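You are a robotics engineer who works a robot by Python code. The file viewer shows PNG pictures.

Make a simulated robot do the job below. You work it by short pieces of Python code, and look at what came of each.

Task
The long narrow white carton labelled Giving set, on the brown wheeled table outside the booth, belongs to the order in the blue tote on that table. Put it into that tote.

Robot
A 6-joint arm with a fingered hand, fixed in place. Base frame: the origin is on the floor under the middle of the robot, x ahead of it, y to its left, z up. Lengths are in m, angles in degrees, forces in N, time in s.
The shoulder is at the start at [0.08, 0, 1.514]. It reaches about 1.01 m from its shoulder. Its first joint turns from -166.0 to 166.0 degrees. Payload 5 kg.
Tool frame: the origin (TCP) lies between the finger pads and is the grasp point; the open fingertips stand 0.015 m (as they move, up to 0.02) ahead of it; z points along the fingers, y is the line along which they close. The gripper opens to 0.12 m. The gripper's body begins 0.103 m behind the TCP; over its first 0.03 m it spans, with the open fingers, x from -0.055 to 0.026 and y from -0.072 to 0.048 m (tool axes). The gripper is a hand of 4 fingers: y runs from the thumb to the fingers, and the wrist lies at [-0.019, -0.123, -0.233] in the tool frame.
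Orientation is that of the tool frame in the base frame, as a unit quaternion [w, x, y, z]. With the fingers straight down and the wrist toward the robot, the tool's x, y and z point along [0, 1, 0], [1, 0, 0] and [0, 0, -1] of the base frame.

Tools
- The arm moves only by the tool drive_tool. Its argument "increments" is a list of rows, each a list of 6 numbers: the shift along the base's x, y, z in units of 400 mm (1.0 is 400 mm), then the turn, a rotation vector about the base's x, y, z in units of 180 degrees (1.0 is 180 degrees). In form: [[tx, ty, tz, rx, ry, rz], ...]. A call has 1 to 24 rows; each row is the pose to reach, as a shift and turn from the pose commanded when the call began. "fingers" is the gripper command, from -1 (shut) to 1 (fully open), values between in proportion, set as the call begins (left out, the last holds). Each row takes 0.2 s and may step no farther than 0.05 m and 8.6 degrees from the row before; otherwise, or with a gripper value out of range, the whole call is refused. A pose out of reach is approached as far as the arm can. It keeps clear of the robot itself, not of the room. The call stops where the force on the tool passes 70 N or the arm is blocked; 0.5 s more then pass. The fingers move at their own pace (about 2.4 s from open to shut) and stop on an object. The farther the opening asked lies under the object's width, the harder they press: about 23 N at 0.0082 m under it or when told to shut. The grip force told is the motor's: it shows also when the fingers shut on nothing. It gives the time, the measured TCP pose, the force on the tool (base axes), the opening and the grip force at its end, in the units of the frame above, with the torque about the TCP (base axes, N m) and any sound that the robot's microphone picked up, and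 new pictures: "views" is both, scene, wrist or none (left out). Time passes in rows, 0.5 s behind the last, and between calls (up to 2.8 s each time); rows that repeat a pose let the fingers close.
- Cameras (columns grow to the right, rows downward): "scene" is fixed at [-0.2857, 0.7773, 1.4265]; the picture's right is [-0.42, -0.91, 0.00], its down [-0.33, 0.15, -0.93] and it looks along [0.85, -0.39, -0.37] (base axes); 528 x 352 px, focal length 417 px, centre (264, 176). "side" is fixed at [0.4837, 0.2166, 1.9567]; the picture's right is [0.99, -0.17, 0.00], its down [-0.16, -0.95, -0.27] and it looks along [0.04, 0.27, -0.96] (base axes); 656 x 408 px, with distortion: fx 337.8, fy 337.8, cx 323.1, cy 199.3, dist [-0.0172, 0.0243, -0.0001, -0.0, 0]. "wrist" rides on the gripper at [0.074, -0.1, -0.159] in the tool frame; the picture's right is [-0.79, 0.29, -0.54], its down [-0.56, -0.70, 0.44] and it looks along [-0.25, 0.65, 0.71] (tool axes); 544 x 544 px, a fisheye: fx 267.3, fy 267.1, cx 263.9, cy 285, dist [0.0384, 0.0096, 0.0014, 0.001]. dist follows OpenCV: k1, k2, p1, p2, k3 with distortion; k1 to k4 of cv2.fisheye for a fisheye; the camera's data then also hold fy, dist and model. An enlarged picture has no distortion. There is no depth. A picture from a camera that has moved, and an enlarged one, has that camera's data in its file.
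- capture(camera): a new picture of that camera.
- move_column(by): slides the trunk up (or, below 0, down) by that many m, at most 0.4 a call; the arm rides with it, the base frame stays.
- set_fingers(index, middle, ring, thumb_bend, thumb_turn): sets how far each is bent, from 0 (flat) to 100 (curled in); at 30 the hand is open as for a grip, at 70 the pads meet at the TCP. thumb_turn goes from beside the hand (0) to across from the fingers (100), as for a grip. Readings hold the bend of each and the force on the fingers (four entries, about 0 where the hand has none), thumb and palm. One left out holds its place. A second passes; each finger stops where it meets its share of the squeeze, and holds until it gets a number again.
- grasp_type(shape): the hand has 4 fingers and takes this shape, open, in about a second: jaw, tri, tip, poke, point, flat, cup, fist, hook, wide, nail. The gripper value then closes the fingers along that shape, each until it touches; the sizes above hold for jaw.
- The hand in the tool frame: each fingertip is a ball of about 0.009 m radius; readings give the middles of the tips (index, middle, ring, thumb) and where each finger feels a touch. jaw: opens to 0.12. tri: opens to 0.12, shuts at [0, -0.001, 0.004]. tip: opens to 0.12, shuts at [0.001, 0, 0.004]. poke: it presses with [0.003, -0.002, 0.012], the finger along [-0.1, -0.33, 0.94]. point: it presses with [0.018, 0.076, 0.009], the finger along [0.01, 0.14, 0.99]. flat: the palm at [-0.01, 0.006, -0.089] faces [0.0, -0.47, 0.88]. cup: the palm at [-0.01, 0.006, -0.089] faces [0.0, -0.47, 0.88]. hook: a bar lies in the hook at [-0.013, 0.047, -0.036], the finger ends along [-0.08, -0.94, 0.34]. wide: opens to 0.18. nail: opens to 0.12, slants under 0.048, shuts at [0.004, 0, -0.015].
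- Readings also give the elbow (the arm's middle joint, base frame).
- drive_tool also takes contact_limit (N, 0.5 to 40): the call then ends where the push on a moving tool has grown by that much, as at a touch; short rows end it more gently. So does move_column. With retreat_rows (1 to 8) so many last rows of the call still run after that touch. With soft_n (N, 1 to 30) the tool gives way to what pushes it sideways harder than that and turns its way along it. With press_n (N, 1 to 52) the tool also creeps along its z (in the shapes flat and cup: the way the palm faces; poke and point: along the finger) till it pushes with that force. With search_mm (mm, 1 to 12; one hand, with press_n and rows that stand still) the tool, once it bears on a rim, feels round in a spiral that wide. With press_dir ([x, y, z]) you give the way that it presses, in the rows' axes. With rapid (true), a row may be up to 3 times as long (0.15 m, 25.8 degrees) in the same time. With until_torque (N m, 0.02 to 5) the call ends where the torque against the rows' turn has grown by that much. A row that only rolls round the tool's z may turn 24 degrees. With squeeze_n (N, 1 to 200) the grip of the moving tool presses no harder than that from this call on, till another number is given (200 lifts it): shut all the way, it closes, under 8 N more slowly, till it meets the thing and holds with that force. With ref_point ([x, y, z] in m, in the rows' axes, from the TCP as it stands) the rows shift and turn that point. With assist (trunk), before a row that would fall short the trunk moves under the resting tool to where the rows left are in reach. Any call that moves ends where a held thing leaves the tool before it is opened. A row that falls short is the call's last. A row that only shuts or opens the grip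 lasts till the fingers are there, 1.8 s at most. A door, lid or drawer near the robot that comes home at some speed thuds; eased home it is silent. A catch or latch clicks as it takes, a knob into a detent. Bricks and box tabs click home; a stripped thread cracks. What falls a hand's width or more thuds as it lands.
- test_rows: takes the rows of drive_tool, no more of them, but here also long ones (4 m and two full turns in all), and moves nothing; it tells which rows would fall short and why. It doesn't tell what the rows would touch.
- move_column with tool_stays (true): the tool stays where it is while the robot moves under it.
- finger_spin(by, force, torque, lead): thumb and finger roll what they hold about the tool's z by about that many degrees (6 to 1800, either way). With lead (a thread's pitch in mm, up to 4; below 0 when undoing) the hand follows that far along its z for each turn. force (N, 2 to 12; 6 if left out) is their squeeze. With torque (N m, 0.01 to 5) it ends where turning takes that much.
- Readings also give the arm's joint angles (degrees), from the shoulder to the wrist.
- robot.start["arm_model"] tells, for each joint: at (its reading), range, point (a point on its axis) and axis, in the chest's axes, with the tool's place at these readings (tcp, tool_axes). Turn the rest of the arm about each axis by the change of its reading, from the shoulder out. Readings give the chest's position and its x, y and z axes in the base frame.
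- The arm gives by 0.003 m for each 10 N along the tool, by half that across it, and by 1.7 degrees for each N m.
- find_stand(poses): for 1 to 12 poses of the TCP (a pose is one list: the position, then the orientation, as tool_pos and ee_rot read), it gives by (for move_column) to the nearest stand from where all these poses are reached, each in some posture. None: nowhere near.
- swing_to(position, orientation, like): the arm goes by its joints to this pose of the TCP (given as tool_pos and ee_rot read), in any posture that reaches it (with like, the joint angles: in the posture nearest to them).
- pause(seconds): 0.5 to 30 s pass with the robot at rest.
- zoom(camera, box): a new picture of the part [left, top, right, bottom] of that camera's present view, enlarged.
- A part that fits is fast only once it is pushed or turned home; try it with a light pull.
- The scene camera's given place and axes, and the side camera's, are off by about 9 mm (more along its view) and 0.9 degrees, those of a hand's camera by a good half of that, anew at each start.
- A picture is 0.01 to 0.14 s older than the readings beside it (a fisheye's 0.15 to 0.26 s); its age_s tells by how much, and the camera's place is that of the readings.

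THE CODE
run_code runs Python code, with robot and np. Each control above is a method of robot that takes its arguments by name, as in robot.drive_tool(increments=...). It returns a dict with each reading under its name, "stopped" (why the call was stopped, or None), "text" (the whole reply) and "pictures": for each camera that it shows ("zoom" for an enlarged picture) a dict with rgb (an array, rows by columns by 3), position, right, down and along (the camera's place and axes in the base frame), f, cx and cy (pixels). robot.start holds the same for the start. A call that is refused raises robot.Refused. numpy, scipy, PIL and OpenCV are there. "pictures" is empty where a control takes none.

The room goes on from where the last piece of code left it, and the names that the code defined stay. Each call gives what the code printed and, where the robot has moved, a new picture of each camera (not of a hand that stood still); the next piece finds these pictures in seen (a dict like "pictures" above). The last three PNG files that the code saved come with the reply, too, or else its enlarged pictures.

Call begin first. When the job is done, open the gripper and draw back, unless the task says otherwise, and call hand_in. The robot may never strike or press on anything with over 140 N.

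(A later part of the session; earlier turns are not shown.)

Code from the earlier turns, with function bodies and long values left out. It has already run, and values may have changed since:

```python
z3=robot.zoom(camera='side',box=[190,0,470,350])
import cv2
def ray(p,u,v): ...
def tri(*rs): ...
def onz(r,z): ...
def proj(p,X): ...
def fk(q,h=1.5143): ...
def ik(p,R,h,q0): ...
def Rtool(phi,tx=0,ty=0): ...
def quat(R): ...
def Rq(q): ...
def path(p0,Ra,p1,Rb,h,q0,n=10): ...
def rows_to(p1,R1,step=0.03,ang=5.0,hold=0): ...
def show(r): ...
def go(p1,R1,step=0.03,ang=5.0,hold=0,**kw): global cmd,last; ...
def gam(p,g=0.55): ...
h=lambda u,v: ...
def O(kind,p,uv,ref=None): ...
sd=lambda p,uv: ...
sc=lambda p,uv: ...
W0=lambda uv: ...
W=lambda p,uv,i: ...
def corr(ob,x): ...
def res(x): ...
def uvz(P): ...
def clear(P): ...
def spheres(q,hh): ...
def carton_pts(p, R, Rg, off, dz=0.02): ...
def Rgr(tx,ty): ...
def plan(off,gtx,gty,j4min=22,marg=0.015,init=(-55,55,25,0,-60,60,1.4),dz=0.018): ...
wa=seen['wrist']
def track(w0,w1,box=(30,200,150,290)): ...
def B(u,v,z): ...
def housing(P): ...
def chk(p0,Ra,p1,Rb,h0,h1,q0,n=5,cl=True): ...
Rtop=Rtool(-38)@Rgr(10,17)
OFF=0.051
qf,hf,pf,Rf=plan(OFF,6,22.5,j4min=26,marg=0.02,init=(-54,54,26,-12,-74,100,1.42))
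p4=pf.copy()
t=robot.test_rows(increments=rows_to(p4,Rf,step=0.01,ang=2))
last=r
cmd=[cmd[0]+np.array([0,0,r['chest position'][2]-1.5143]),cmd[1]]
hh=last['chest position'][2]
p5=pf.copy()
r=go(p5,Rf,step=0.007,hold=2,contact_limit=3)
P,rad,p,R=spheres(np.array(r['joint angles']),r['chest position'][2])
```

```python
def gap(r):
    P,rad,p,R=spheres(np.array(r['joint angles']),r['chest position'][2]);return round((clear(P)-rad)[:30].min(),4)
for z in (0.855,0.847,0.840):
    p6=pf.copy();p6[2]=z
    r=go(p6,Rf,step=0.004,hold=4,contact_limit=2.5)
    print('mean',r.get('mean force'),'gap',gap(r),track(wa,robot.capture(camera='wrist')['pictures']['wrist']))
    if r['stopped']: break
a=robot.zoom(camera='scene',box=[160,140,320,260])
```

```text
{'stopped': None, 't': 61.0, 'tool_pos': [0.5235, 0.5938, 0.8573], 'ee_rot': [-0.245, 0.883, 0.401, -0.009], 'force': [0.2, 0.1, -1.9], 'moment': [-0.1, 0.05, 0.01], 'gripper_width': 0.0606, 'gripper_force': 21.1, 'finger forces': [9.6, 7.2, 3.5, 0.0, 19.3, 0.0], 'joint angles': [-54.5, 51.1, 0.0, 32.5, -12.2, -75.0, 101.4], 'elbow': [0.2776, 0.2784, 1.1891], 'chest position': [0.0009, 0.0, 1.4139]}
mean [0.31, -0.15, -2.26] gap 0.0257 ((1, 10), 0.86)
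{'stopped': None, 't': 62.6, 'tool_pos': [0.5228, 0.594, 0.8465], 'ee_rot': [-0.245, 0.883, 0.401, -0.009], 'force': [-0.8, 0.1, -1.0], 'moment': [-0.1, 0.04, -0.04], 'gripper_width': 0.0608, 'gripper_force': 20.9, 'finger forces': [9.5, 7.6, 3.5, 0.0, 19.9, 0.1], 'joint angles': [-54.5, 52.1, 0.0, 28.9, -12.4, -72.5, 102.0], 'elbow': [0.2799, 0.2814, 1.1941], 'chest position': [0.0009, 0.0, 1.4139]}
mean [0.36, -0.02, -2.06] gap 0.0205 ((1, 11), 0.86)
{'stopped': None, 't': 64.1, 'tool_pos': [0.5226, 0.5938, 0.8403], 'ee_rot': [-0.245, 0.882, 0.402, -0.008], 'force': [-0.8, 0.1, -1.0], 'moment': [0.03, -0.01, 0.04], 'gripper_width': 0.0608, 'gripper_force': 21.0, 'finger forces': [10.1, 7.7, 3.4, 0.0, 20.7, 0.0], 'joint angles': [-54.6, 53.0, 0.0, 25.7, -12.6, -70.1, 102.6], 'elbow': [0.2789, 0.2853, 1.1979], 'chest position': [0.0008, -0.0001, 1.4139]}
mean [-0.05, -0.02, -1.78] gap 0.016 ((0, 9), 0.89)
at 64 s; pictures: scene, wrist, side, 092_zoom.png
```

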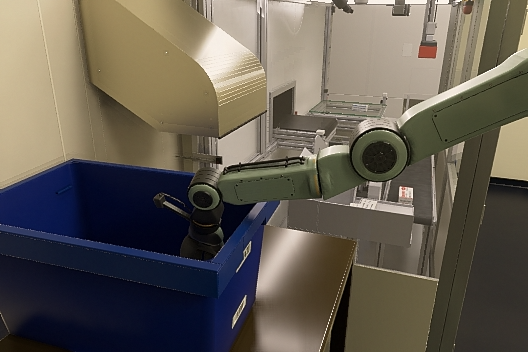

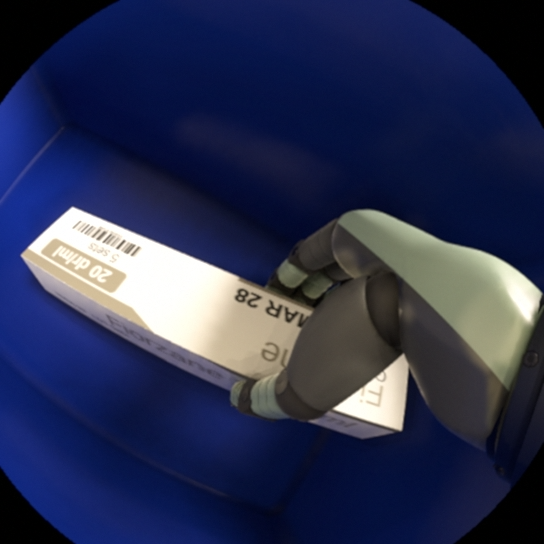

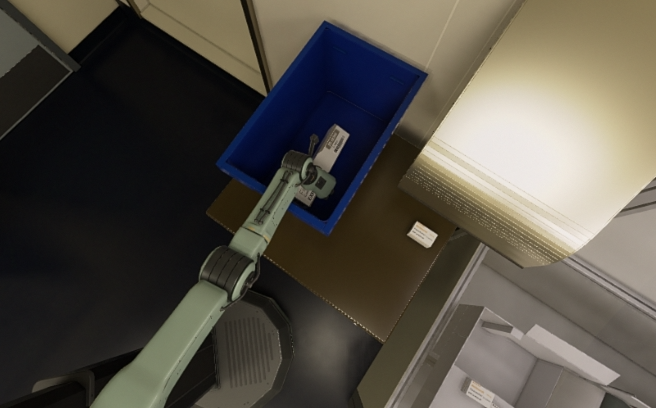

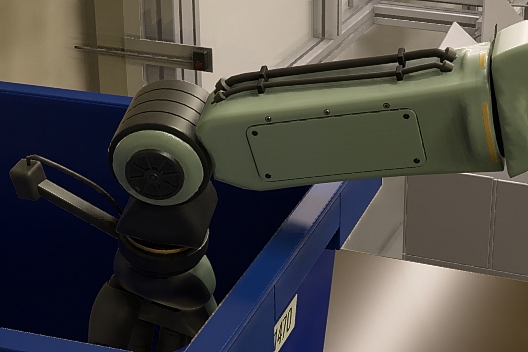

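```python
for n in (8,4,2.5,1.5,1):
    r=robot.drive_tool(increments=[[0]*6]*8,fingers=-1,squeeze_n=n,views='wrist');last=r
    print(n,r['stopped'],r.get('mean force'),r['gripper_width'],r['gripper_force'],r['finger forces'],[l for l in r['text'].split('\n') if 'sound' in l.lower() or 'heard' in l.lower()])
    if r['stopped'] or abs(r['mean force'][2])<0.4 or r['gripper_width']<0.055: break
print(r['text'])
```

```text
8 None [0.11, 0.1, -1.36] 0.0628 8.5 [3.3, 4.0, 1.6, 0.1, 8.5, 0.0] []
4 None [-0.17, 0.01, -1.19] 0.0651 3.7 [1.7, 2.3, 0.9, 0.1, 4.5, 0.0] []
2.5 None [-0.25, 0.1, -1.2] 0.0651 2.7 [1.1, 2.2, 0.8, 0.0, 3.6, 0.0] []
1.5 None [0.14, -0.07, -1.58] 0.0635 1.3 [0.9, 1.5, 0.7, 0.0, 2.3, 0.0] []
1 None [0.12, -0.04, -1.73] 0.0635 0.9 [0.8, 1.4, 0.7, 0.0, 2.3, 0.1] []
t: 72.6
tool_pos: [0.5226, 0.5938, 0.8403]
ee_rot: [-0.246, 0.883, 0.4, -0.006]
force: [0.9, -0.1, -2.4]
mean force: [0.12, -0.04, -1.73]
moment: [-0.03, -0.02, -0.05]
gripper_width: 0.0635
gripper_force: 0.9
shape: jaw
bend: [50.0, 50.0, 51.0, 49.0, 99.0]
finger forces: [0.8, 1.4, 0.7, 0.0, 2.3, 0.1]
fingertips: [[0.0072, 0.0389, 0.0055], [-0.0132, 0.0392, 0.0047], [-0.0358, 0.0386, -0.0005], [0.0001, -0.0459, 0.0025]]
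touch: [[0.0083, 0.0318, 0.0055], [-0.0142, 0.0321, 0.0056], [-0.037, 0.0305, 0.0008], [0.0, -0.0378, 0.0035]]
joint angles: [-54.6, 53.0, 0.0, 25.7, -12.6, -70.1, 102.6]
elbow: [0.2829, 0.2839, 1.2013]
joints allow a turn about the tool's z of: [0.0, -120.0]
trunk travel left (down, up): [-0.693, 0.147]
chest position: [0.0008, -0.0001, 1.4139]
chest axes: [[1.0, 0.0, -0.0002], [0.0, 1.0, -0.0004], [0.0002, 0.0004, 1.0]]
at 73 s; pictures: scene, wrist, side
```

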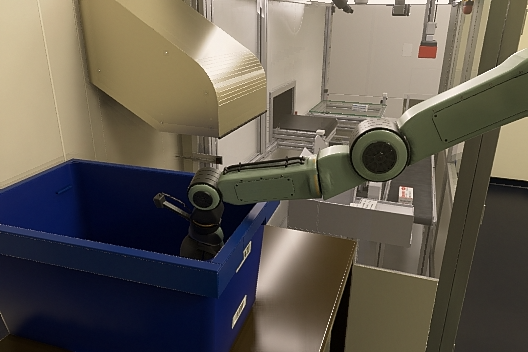

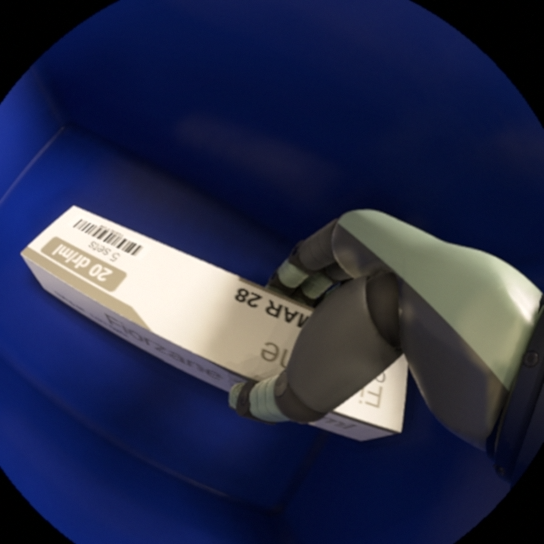

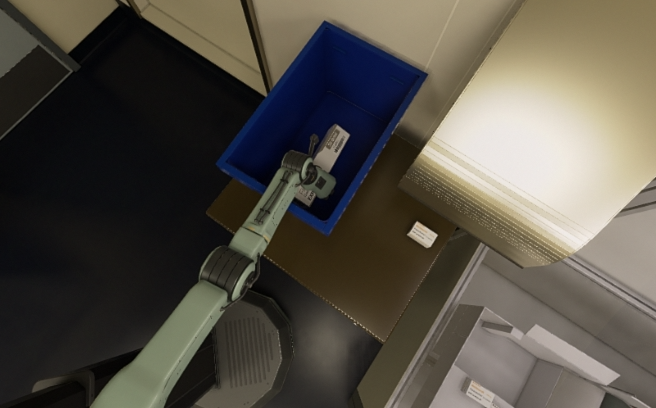

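```python
for w in (0.068,0.072,0.078,0.088):
    r=robot.drive_tool(increments=[[0]*6]*7,fingers=2*w/0.12-1,views='wrist');last=r
    print(w,r['stopped'],r.get('mean force'),r['gripper_width'],r['gripper_force'],r['finger forces'],[k for k in r if k not in robot.start])
    if abs(r['mean force'][2])<0.4 and max(r['finger forces'])<0.3: break
print(r['text'])
```

```text
0.068 None [0.16, -0.07, -0.47] 0.0681 0.1 [0.1, 0.1, 0.1, 0.0, 0.0, 0.1] ['mean force', "joints allow a turn about the tool's z of"]
0.072 None [-0.01, 0.21, -0.04] 0.0716 0.0 [0.1, 0.1, 0.0, 0.0, 0.0, 0.1] ['mean force', "joints allow a turn about the tool's z of"]
t: 76.2
tool_pos: [0.5226, 0.594, 0.84]
ee_rot: [-0.246, 0.883, 0.401, -0.007]
force: [-0.4, 0.7, -0.5]
mean force: [-0.01, 0.21, -0.04]
moment: [-0.01, 0.01, 0.0]
gripper_width: 0.0716
gripper_force: 0.0
shape: jaw
bend: [46.0, 46.0, 46.0, 47.0, 99.0]
finger forces: [0.1, 0.1, 0.0, 0.0, 0.0, 0.1]
fingertips: [[0.0083, 0.0454, 0.005], [-0.0143, 0.0452, 0.0036], [-0.0356, 0.0449, 0.0004], [-0.0005, -0.0459, 0.0032]]
joint angles: [-54.6, 53.2, 0.0, 25.2, -12.6, -69.8, 102.6]
elbow: [0.2834, 0.2864, 1.2003]
joints allow a turn about the tool's z of: [0.0, -120.0]
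trunk travel left (down, up): [-0.693, 0.147]
chest position: [0.0007, -0.0003, 1.4139]
chest axes: [[1.0, 0.0, -0.0001], [0.0, 1.0, -0.0002], [0.0001, 0.0002, 1.0]]
at 76 s; pictures: scene, wrist, side
```

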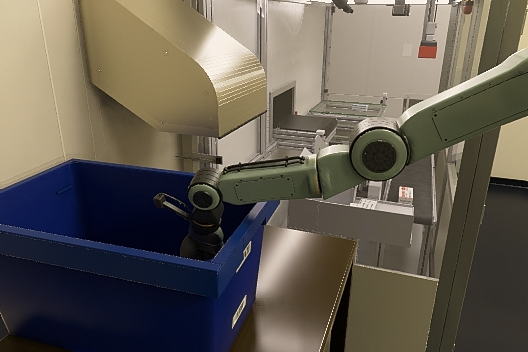

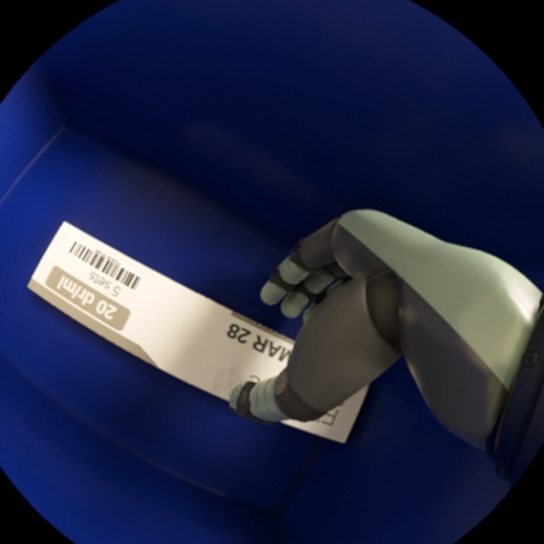

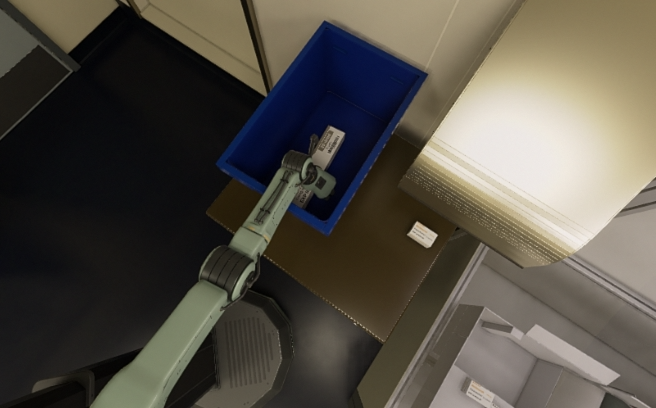

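```python
p7=pf.copy();p7[2]=0.94
r=go(p7,Rf,step=0.01,hold=1,contact_limit=5)
if not r['stopped']:
    h0=r['chest position'][2];z0=r['tool_pos'][2]
    r=robot.move_column(by=0.10);last=r;show(r)
    cmd=[np.array(r['tool_pos']),Rf]
    p8=B(0.02,-0.12,1.19)
    t=robot.test_rows(increments=rows_to(p8,Rtop,step=0.015,ang=2));print(t['text'])
    if 'would fall short' not in t['text']:
        r=go(p8,Rtop,step=0.015,ang=2,hold=2,fingers=1,squeeze_n=200)
```

```text
{'stopped': None, 't': 80.6, 'tool_pos': [0.5218, 0.5944, 0.9413], 'ee_rot': [-0.246, 0.883, 0.401, -0.007], 'force': [0.1, -0.1, 0.3], 'moment': [0.0, -0.01, -0.01], 'gripper_width': 0.0716, 'gripper_force': 0.1, 'finger forces': [0.1, 0.0, 0.0, 0.0, 0.1, 0.0], 'joint angles': [-54.5, 48.9, 0.0, 50.9, -11.8, -90.7, 98.1], 'elbow': [0.2727, 0.2727, 1.1772], 'chest position': [0.0006, -0.0004, 1.4139]}
{'stopped': None, 't': 82.3, 'tool_pos': [0.521, 0.5947, 1.0411], 'ee_rot': [-0.246, 0.882, 0.401, -0.007], 'force': [0.9, 0.5, 0.6], 'moment': [0.01, 0.01, 0.01], 'gripper_width': 0.0716, 'gripper_force': 0.1, 'finger forces': [0.0, 0.1, 0.0, 0.0, 0.0, 0.0], 'joint angles': [-54.5, 48.8, 0.0, 51.3, -11.8, -90.9, 98.0], 'elbow': [0.2709, 0.2712, 1.2723], 'chest position': [0.0001, 0.0013, 1.5137]}
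every row is in reach
fingertips at the last pose, as now bent (base frame): [[0.553, 0.579, 1.18], [0.54, 0.562, 1.174], [0.527, 0.544, 1.171], [0.475, 0.624, 1.194]]
{'stopped': None, 't': 84.9, 'tool_pos': [0.5109, 0.5959, 1.1887], 'ee_rot': [-0.143, 0.88, 0.443, 0.096], 'force': [-0.6, -0.1, -0.2], 'moment': [0.03, -0.01, -0.04], 'gripper_width': 0.115, 'gripper_force': 0.0, 'finger forces': [0.0, 0.1, 0.0, 0.0, 0.0, 0.0], 'joint angles': [-61.6, 50.6, 0.0, 69.7, -30.8, -105.9, 91.5], 'elbow': [0.243, 0.2984, 1.2854], 'chest position': [0.0002, 0.0013, 1.5136]}
at 85 s; pictures: scene, wrist, side
```

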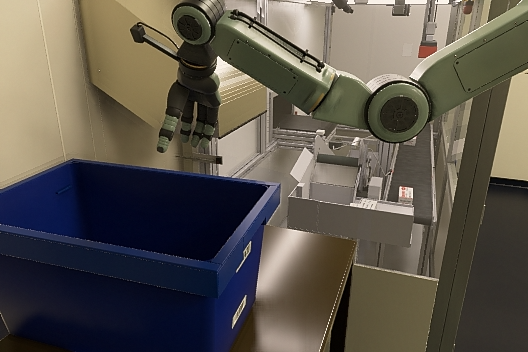

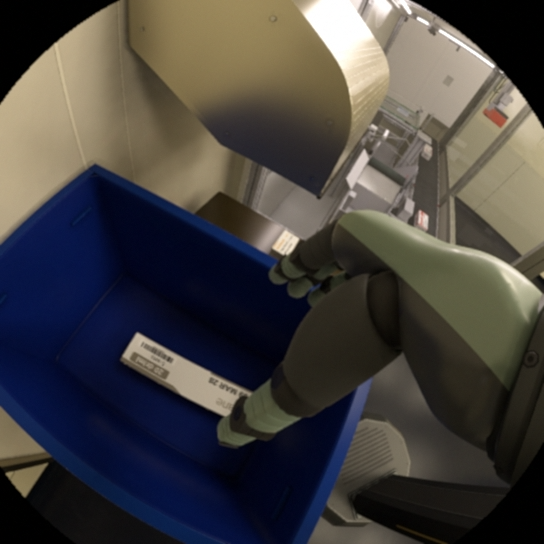

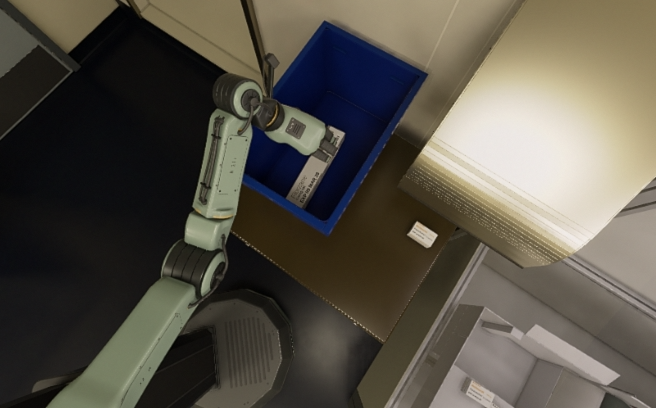

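```python
p9=np.array([0.385,0.59,1.25]);R9=Rtool(0,-4)
t=robot.test_rows(increments=rows_to(p9,R9,step=0.02,ang=4));print(t['text'])
if 'would fall short' not in t['text']:
    r=go(p9,R9,step=0.02,ang=4,hold=3)
zf=robot.zoom(camera='side',box=[190,0,470,350])['pictures']['zoom']
zg=robot.zoom(camera='side',box=[265,110,375,225])['pictures']['zoom']
Z0=z3['pictures']['zoom']
def shift(box):
    l,t_,r_,b_=box;g0=cv2.cvtColor(Z0['rgb'],cv2.COLOR_RGB2GRAY);g1=cv2.cvtColor(zf['rgb'],cv2.COLOR_RGB2GRAY)
    m=cv2.matchTemplate(g1[t_-12:b_+12,l-12:r_+12],g0[t_:b_,l:r_],cv2.TM_CCOEFF_NORMED);_,mx,_,loc=cv2.minMaxLoc(m);return (loc[0]-12,loc[1]-12),round(mx,2)
print('tote corners',shift((305,15,340,45)),shift((425,70,455,100)),shift((312,258,342,285)),'small box',shift((412,255,460,297)),'table corner',shift((375,380,405,400)))
```

```text
every row is in reach
fingertips at the last pose, as now bent (base frame): [[0.455, 0.597, 1.25], [0.455, 0.575, 1.25], [0.455, 0.553, 1.253], [0.316, 0.589, 1.243]]
{'stopped': None, 't': 87.8, 'tool_pos': [0.3876, 0.59, 1.2491], 'ee_rot': [0.024, 0.709, 0.704, 0.024], 'force': [0.3, 0.9, 0.1], 'moment': [0.02, -0.01, -0.02], 'gripper_width': 0.115, 'gripper_force': 0.0, 'finger forces': [0.1, 0.0, 0.0, 0.0, 0.1, 0.0], 'joint angles': [-73.7, 47.0, 0.0, 87.2, -43.3, -113.3, 48.7], 'elbow': [0.1701, 0.3106, 1.2659], 'chest position': [0.0003, 0.0012, 1.5136]}
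tote corners ((0, 0), 1.0) ((0, 0), 1.0) ((0, 0), 0.96) small box ((0, 0), 1.0) table corner ((0, 0), 1.0)
at 88 s; pictures: scene, wrist, side, 110_zoom.png, 111_zoom.png
```

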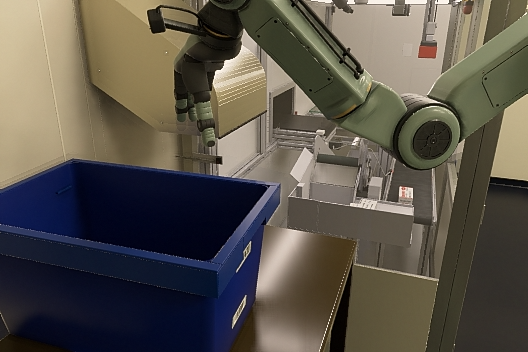

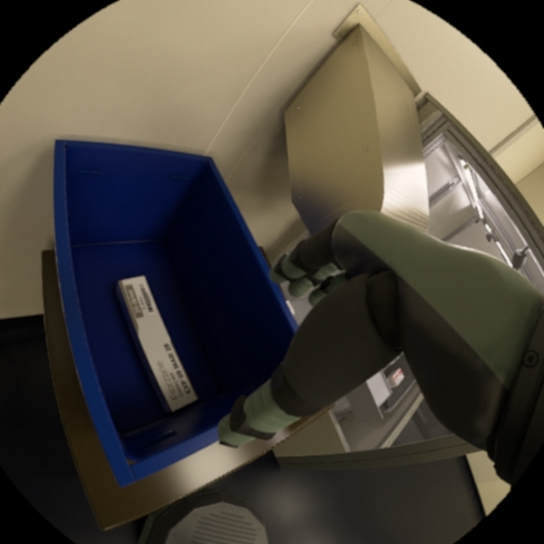

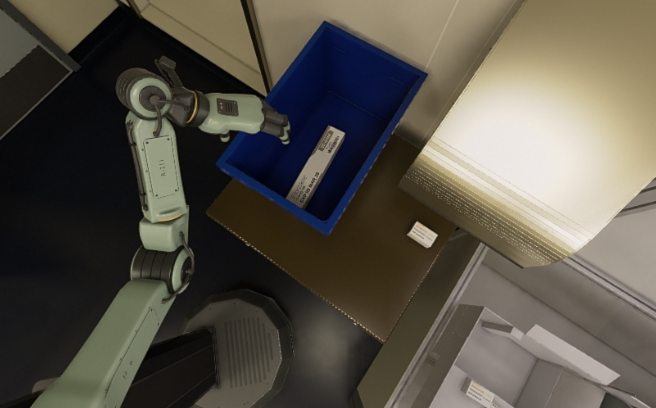

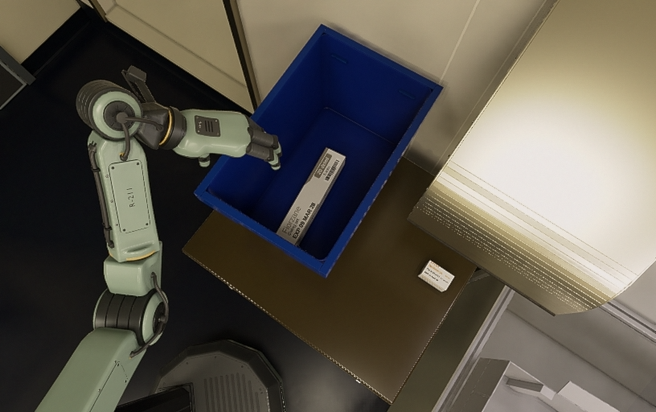

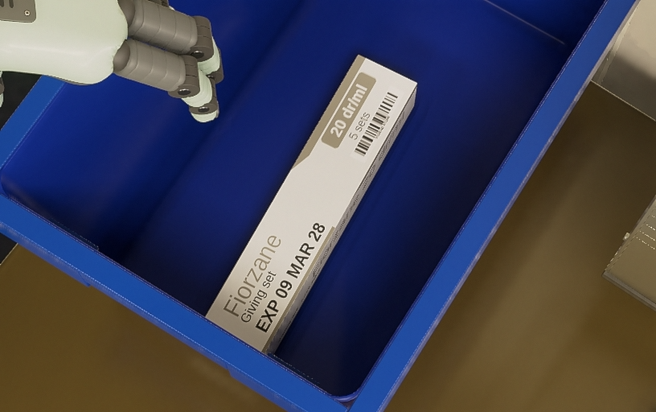

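Request:
hand_in()

```text
Handed in.
```

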